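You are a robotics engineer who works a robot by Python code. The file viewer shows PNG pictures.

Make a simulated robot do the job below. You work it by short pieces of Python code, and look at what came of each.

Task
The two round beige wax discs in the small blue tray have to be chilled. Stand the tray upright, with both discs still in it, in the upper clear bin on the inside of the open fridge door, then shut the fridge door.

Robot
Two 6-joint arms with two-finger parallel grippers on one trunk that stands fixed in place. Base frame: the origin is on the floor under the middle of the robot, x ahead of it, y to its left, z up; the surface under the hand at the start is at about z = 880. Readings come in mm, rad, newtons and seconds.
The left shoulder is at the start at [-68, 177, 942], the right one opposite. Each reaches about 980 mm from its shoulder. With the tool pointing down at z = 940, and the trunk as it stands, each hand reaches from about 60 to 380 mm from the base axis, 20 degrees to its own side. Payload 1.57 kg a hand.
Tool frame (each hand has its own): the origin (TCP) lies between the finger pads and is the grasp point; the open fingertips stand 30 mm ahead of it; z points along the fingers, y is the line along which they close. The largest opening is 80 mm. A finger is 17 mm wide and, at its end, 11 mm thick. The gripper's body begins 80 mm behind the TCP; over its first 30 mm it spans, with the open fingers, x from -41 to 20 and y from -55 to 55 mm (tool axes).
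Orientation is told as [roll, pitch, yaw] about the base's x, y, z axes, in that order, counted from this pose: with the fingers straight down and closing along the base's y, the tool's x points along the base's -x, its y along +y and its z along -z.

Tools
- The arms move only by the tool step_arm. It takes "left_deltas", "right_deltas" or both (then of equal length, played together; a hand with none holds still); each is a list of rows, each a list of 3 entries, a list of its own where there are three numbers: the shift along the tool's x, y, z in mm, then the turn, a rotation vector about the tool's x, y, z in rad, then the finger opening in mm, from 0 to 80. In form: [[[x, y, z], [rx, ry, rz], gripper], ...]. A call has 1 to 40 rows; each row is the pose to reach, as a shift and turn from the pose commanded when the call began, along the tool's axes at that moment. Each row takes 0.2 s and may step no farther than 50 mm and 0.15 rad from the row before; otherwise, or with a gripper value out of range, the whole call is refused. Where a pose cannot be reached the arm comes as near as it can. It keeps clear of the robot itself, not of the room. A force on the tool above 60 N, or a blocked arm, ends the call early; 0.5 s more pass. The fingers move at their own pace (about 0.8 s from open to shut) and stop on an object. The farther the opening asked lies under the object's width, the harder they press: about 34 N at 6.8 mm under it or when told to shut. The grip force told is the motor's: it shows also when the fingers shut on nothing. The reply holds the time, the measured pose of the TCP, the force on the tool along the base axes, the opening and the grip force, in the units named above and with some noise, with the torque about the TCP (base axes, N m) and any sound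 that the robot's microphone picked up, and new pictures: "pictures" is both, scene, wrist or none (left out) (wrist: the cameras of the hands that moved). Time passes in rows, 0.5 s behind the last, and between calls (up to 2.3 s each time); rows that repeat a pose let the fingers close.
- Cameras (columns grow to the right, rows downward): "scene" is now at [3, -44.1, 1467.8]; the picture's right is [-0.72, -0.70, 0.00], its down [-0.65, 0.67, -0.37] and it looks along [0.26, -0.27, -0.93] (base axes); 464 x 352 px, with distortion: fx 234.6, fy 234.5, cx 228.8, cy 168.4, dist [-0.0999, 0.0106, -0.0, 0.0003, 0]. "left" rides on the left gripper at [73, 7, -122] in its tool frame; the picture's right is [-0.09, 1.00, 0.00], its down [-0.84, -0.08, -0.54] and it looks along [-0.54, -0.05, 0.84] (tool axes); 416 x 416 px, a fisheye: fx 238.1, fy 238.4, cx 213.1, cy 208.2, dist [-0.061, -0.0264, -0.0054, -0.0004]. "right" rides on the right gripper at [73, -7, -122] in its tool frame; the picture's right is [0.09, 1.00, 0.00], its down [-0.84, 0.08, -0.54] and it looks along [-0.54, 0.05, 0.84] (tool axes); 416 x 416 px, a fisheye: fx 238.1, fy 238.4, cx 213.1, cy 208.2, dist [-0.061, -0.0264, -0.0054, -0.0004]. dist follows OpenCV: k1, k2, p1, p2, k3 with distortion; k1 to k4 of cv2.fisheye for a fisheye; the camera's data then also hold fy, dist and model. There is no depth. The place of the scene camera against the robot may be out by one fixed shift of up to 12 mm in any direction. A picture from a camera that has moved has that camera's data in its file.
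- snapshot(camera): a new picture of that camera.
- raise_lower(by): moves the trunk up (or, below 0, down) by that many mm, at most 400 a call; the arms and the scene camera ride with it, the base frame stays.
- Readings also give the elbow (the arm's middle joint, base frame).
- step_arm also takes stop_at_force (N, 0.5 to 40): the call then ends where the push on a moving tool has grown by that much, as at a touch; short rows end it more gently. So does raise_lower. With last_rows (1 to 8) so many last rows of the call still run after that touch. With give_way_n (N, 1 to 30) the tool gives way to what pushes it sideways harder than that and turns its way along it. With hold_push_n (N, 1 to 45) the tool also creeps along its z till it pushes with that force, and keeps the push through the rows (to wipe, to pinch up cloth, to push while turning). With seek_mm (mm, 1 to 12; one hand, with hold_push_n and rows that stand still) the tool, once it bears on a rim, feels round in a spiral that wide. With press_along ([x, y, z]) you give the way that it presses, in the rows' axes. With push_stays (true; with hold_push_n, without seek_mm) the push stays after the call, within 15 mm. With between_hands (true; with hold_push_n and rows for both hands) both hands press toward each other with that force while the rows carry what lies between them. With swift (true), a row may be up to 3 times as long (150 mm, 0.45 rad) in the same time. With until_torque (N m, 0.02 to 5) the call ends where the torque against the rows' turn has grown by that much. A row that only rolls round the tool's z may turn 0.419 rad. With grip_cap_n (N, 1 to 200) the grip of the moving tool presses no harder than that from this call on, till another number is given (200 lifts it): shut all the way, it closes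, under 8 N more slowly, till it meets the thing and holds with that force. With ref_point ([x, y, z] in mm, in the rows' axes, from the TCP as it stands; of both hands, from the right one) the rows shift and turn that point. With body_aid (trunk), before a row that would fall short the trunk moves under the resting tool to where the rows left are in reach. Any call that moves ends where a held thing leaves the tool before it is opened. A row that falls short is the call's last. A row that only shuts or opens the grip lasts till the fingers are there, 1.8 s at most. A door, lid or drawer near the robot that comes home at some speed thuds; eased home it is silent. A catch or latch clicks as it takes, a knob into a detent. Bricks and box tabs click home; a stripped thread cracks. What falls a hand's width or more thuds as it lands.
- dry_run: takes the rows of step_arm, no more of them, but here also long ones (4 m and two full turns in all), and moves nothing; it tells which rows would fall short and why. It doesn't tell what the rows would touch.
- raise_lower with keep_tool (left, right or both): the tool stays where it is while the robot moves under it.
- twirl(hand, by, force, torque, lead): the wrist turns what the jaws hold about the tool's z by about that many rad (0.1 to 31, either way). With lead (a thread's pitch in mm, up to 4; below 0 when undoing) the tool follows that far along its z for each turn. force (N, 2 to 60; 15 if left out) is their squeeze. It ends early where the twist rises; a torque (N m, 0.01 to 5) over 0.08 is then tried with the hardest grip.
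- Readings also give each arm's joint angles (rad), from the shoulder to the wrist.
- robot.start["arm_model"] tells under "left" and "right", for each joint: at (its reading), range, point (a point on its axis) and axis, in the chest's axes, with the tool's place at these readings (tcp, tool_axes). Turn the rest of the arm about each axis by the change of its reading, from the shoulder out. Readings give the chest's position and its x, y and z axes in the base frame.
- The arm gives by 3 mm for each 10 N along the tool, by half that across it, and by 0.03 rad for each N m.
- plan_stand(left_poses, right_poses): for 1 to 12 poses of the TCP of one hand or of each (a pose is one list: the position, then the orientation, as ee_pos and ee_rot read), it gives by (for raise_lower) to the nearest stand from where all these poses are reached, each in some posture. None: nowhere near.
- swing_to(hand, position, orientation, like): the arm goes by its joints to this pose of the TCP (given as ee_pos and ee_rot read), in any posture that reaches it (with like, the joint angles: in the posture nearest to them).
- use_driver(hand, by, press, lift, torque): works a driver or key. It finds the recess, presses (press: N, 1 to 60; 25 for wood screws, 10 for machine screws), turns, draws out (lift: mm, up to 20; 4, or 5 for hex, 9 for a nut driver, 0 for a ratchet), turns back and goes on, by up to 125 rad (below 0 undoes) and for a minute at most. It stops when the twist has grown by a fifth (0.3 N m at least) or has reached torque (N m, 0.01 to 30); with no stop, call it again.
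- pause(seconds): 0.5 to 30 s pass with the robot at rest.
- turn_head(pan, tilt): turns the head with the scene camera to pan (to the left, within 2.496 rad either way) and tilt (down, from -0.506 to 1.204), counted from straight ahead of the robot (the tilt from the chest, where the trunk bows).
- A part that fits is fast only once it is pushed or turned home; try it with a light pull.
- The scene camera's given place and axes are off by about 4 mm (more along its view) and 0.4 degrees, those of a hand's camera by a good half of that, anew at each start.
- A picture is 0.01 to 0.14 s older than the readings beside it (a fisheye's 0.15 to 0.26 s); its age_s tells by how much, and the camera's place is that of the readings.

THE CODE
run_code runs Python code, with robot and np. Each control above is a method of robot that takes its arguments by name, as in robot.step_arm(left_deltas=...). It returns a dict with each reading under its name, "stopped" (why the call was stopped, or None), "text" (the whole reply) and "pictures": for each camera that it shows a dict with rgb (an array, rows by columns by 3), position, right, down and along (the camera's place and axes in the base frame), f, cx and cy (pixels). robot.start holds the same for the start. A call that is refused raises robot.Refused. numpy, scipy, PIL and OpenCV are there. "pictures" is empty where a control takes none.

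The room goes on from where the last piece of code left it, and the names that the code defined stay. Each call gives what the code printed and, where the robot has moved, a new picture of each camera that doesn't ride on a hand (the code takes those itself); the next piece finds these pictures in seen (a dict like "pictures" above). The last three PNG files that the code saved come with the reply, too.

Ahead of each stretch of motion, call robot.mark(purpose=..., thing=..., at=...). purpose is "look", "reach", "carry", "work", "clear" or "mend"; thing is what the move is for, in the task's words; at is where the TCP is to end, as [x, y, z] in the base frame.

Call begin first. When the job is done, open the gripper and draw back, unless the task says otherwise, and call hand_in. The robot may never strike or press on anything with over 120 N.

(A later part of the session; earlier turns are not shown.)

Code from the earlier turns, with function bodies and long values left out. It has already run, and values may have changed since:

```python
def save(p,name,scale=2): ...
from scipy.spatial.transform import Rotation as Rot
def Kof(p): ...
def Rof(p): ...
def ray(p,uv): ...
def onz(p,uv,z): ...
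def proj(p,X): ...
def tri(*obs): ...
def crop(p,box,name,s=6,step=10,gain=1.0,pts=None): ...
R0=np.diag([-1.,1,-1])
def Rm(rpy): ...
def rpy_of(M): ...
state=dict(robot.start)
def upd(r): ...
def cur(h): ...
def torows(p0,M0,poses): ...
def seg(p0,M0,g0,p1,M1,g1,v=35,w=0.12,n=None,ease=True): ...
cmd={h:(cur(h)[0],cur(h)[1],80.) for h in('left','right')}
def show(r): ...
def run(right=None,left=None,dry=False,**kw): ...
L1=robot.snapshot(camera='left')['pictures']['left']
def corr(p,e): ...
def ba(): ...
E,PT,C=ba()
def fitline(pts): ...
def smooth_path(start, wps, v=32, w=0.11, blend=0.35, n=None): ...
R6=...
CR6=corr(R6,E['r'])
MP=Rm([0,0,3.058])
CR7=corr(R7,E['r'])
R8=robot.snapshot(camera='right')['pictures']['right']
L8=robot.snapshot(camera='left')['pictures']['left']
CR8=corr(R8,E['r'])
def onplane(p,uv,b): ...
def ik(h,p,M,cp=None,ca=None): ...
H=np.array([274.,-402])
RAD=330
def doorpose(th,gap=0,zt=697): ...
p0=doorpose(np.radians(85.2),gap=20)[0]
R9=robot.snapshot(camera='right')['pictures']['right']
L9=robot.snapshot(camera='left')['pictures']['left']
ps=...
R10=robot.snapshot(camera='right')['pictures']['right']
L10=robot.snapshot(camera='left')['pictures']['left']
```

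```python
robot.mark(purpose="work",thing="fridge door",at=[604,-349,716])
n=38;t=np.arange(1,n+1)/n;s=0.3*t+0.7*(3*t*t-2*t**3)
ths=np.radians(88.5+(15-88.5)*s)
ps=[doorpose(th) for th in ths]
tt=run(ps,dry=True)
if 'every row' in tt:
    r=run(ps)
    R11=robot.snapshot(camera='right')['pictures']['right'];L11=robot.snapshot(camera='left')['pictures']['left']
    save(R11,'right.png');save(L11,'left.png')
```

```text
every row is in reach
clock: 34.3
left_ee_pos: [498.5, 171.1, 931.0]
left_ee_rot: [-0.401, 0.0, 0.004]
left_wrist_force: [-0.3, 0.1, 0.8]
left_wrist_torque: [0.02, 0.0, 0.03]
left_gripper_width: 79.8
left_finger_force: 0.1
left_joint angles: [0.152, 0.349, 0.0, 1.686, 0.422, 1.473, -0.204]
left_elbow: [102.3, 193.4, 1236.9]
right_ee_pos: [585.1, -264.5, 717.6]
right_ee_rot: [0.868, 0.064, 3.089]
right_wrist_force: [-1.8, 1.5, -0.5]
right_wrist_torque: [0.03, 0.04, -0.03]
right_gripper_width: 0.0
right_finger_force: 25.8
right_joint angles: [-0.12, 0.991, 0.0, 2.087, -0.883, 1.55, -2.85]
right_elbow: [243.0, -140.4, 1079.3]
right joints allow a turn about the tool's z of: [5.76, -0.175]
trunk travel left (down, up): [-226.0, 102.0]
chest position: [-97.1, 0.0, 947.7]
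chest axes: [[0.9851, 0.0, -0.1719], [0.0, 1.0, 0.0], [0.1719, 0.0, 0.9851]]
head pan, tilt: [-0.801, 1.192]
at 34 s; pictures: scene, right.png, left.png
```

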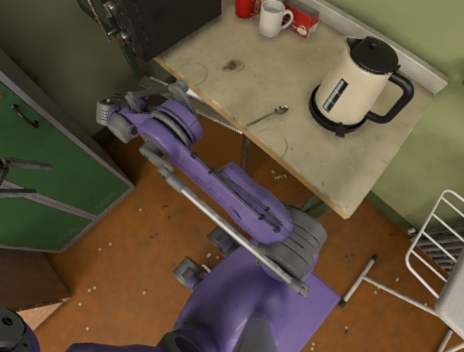

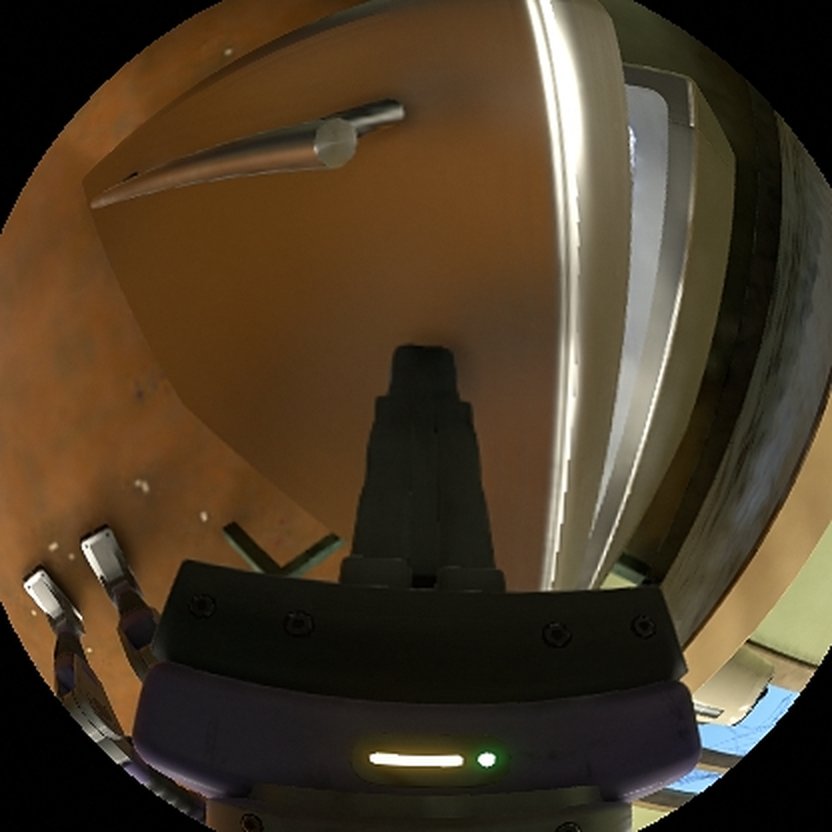

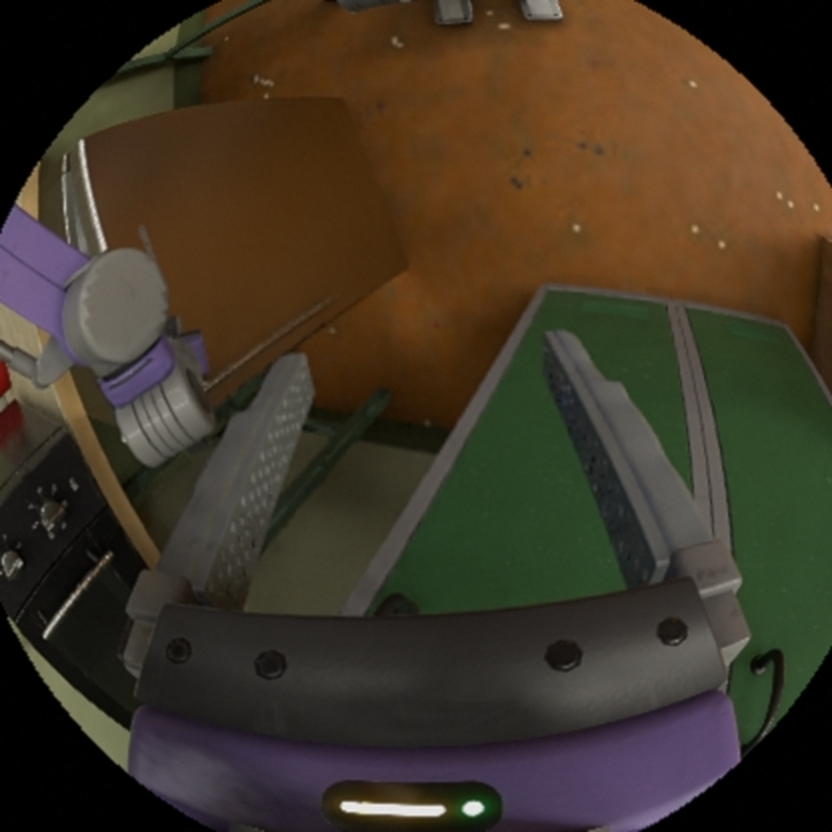

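```python
ds=list(np.arange(13.3,1.9,-1.7))+list(np.arange(2.3,-2.6,-0.6))
ps=[doorpose(np.radians(d)) for d in ds]
r=run(ps,stop_at_force=10)
R12=robot.snapshot(camera='right')['pictures']['right'];L12=robot.snapshot(camera='left')['pictures']['left']
save(R12,'right.png');crop(L12,(0,30,220,260),'left.png',5,gain=1.2)
print(np.round(ds,1))
```

```text
clock: 39.3
left_ee_pos: [498.6, 171.2, 930.9]
left_ee_rot: [-0.401, 0.0, 0.004]
left_wrist_force: [0.5, -0.9, -0.2]
left_wrist_torque: [0.01, 0.02, -0.02]
left_gripper_width: 79.8
left_finger_force: 0.1
left_joint angles: [0.152, 0.349, 0.0, 1.686, 0.422, 1.473, -0.204]
left_elbow: [102.3, 193.4, 1236.9]
right_ee_pos: [605.0, -350.1, 717.9]
right_ee_rot: [0.868, 0.064, 3.091]
right_wrist_force: [-1.3, 1.3, -0.4]
right_wrist_torque: [0.0, 0.01, 0.01]
right_gripper_width: 0.0
right_finger_force: 25.7
right_joint angles: [0.009, 1.028, 0.0, 2.037, -0.876, 1.449, -2.934]
right_elbow: [251.2, -178.3, 1065.9]
right joints allow a turn about the tool's z of: [5.934, 0.0]
trunk travel left (down, up): [-226.0, 102.0]
chest position: [-97.0, 0.2, 947.7]
chest axes: [[0.9851, -0.0001, -0.172], [0.0, 1.0, -0.0002], [0.172, 0.0002, 0.9851]]
head pan, tilt: [-0.801, 1.192]
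heard: click
stopped in row 16 (right hand): the force on the tool changed by as much as was asked; the commanded pose now lies on the row's line, as far along as the tool got
[13.3 11.6  9.9  8.2  6.5  4.8  3.1  2.3  1.7  1.1  0.5 -0.1 -0.7 -1.3
 -1.9 -2.5]
at 39 s; pictures: scene, right.png, left.png
```

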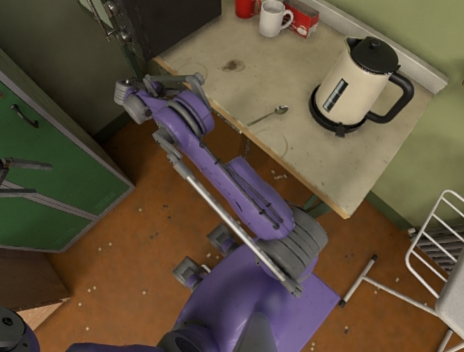

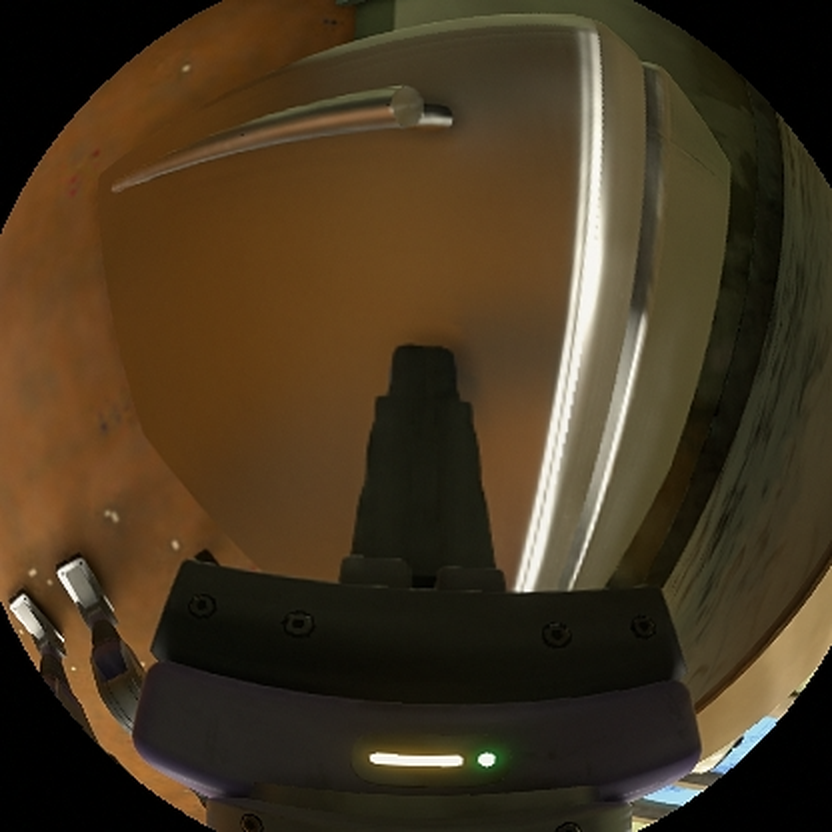

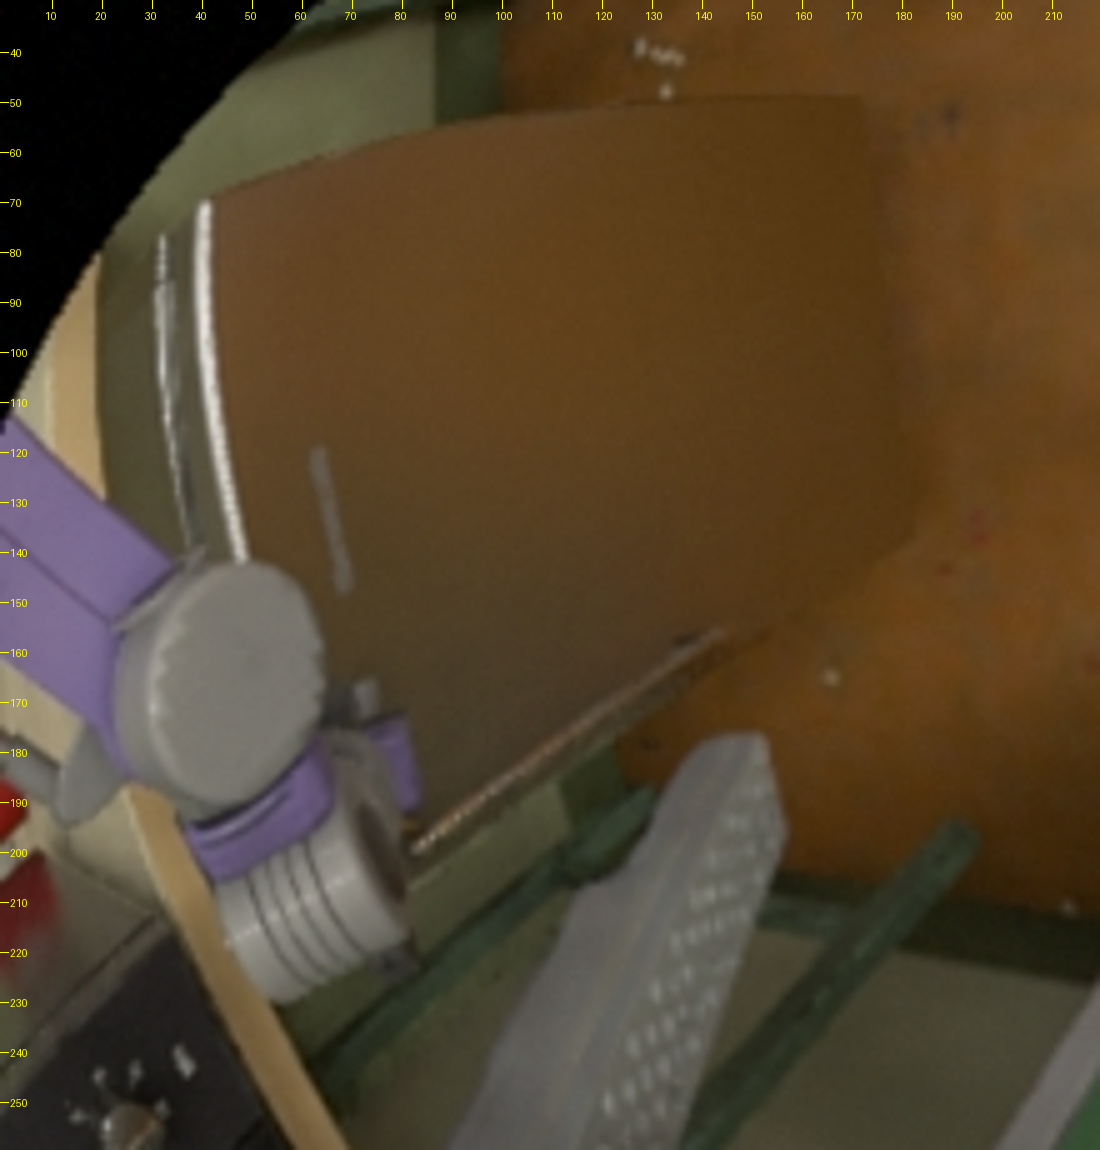

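```python
robot.mark(purpose="clear",thing="fridge door",at=[540,-215,790])
p,M,_=cmd['right']
ps=seg(p,M,0,[540,-215,790],Rot.from_euler('x',-0.55).as_matrix()@Rm([0,0,2.95]),80,n=8)
ps=[(a,b,g) for (a,b,_),g in zip(ps,[0,10,35,60,80,80,80,80])]
tt=run(ps,dry=True)
if 'every row' in tt:
    r=run(ps)
    R13=robot.snapshot(camera='right')['pictures']['right'];L13=robot.snapshot(camera='left')['pictures']['left']
    save(R13,'right.png');crop(L13,(0,30,220,260),'left.png',5,gain=1.2)
    CL=corr(L13,E['l'])
    print([onz(CL,uv,55).round() for uv in[(171.5,49),(183,137)]])
```

```text
every row is in reach
clock: 41.3
left_ee_pos: [498.4, 171.2, 931.0]
left_ee_rot: [-0.401, 0.0, 0.004]
left_wrist_force: [-0.6, 0.8, 0.2]
left_wrist_torque: [-0.03, -0.01, -0.03]
left_gripper_width: 79.8
left_finger_force: 0.2
left_joint angles: [0.152, 0.349, 0.0, 1.686, 0.422, 1.473, -0.204]
left_elbow: [102.3, 193.4, 1236.9]
right_ee_pos: [538.9, -216.2, 789.6]
right_ee_rot: [0.544, 0.105, 2.978]
right_wrist_force: [-0.2, -0.1, 0.2]
right_wrist_torque: [0.0, 0.01, 0.0]
right_gripper_width: 80.2
right_finger_force: 0.1
right_joint angles: [-0.127, 0.658, 0.0, 2.002, -0.572, 1.489, -2.749]
right_elbow: [182.8, -148.4, 1172.5]
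right joints allow a turn about the tool's z of: [5.76, -0.175]
trunk travel left (down, up): [-226.0, 102.0]
chest position: [-97.2, 0.1, 947.7]
chest axes: [[0.9851, 0.0, -0.1718], [0.0, 1.0, -0.0001], [0.1718, 0.0001, 0.9851]]
head pan, tilt: [-0.801, 1.19]
[array([ 265., -380.,   55.]), array([ 731., -376.,   55.])]
at 41 s; pictures: scene, right.png, left.png
```

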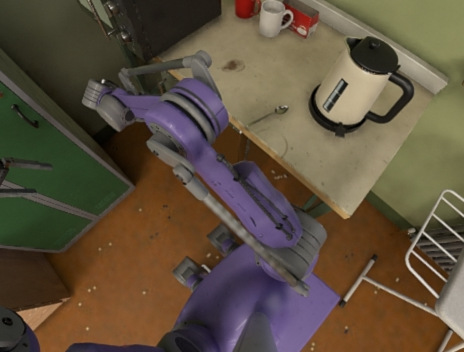

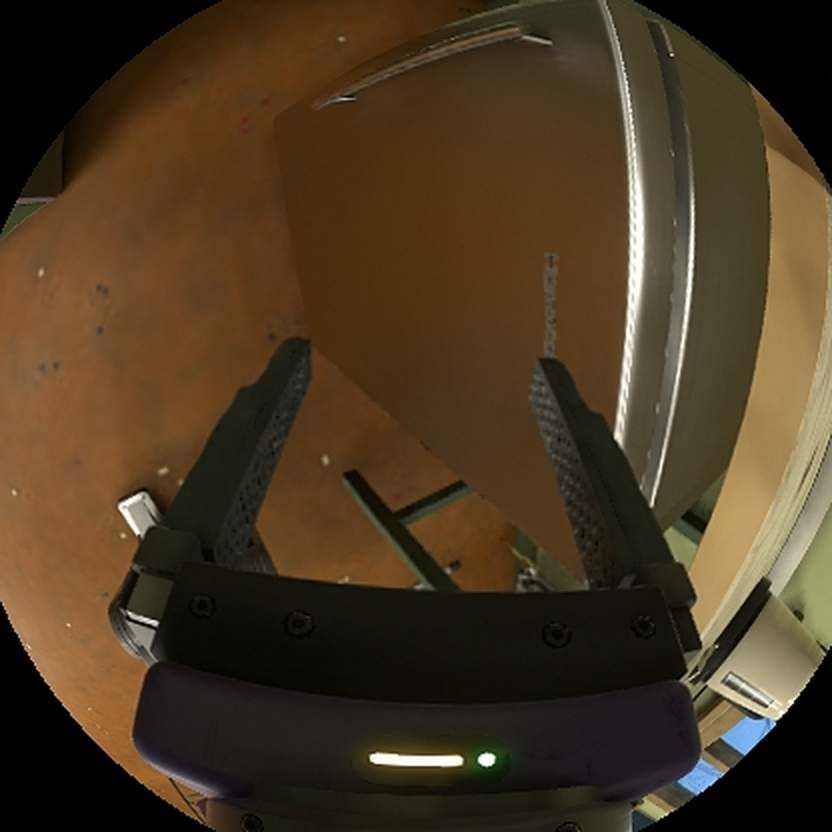

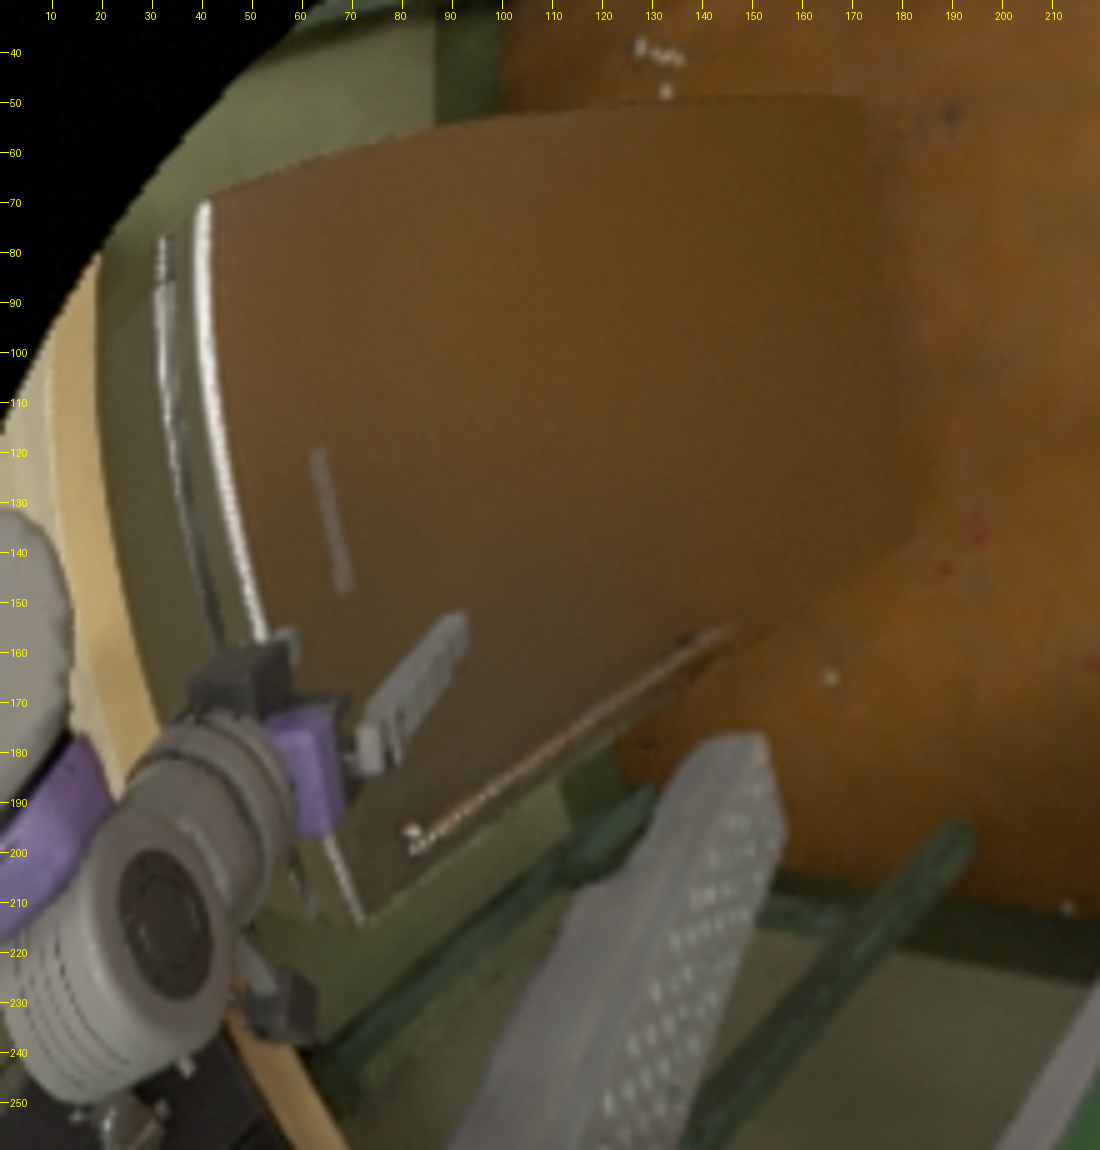

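Request:
hand_in()

```text
Handed in.
```

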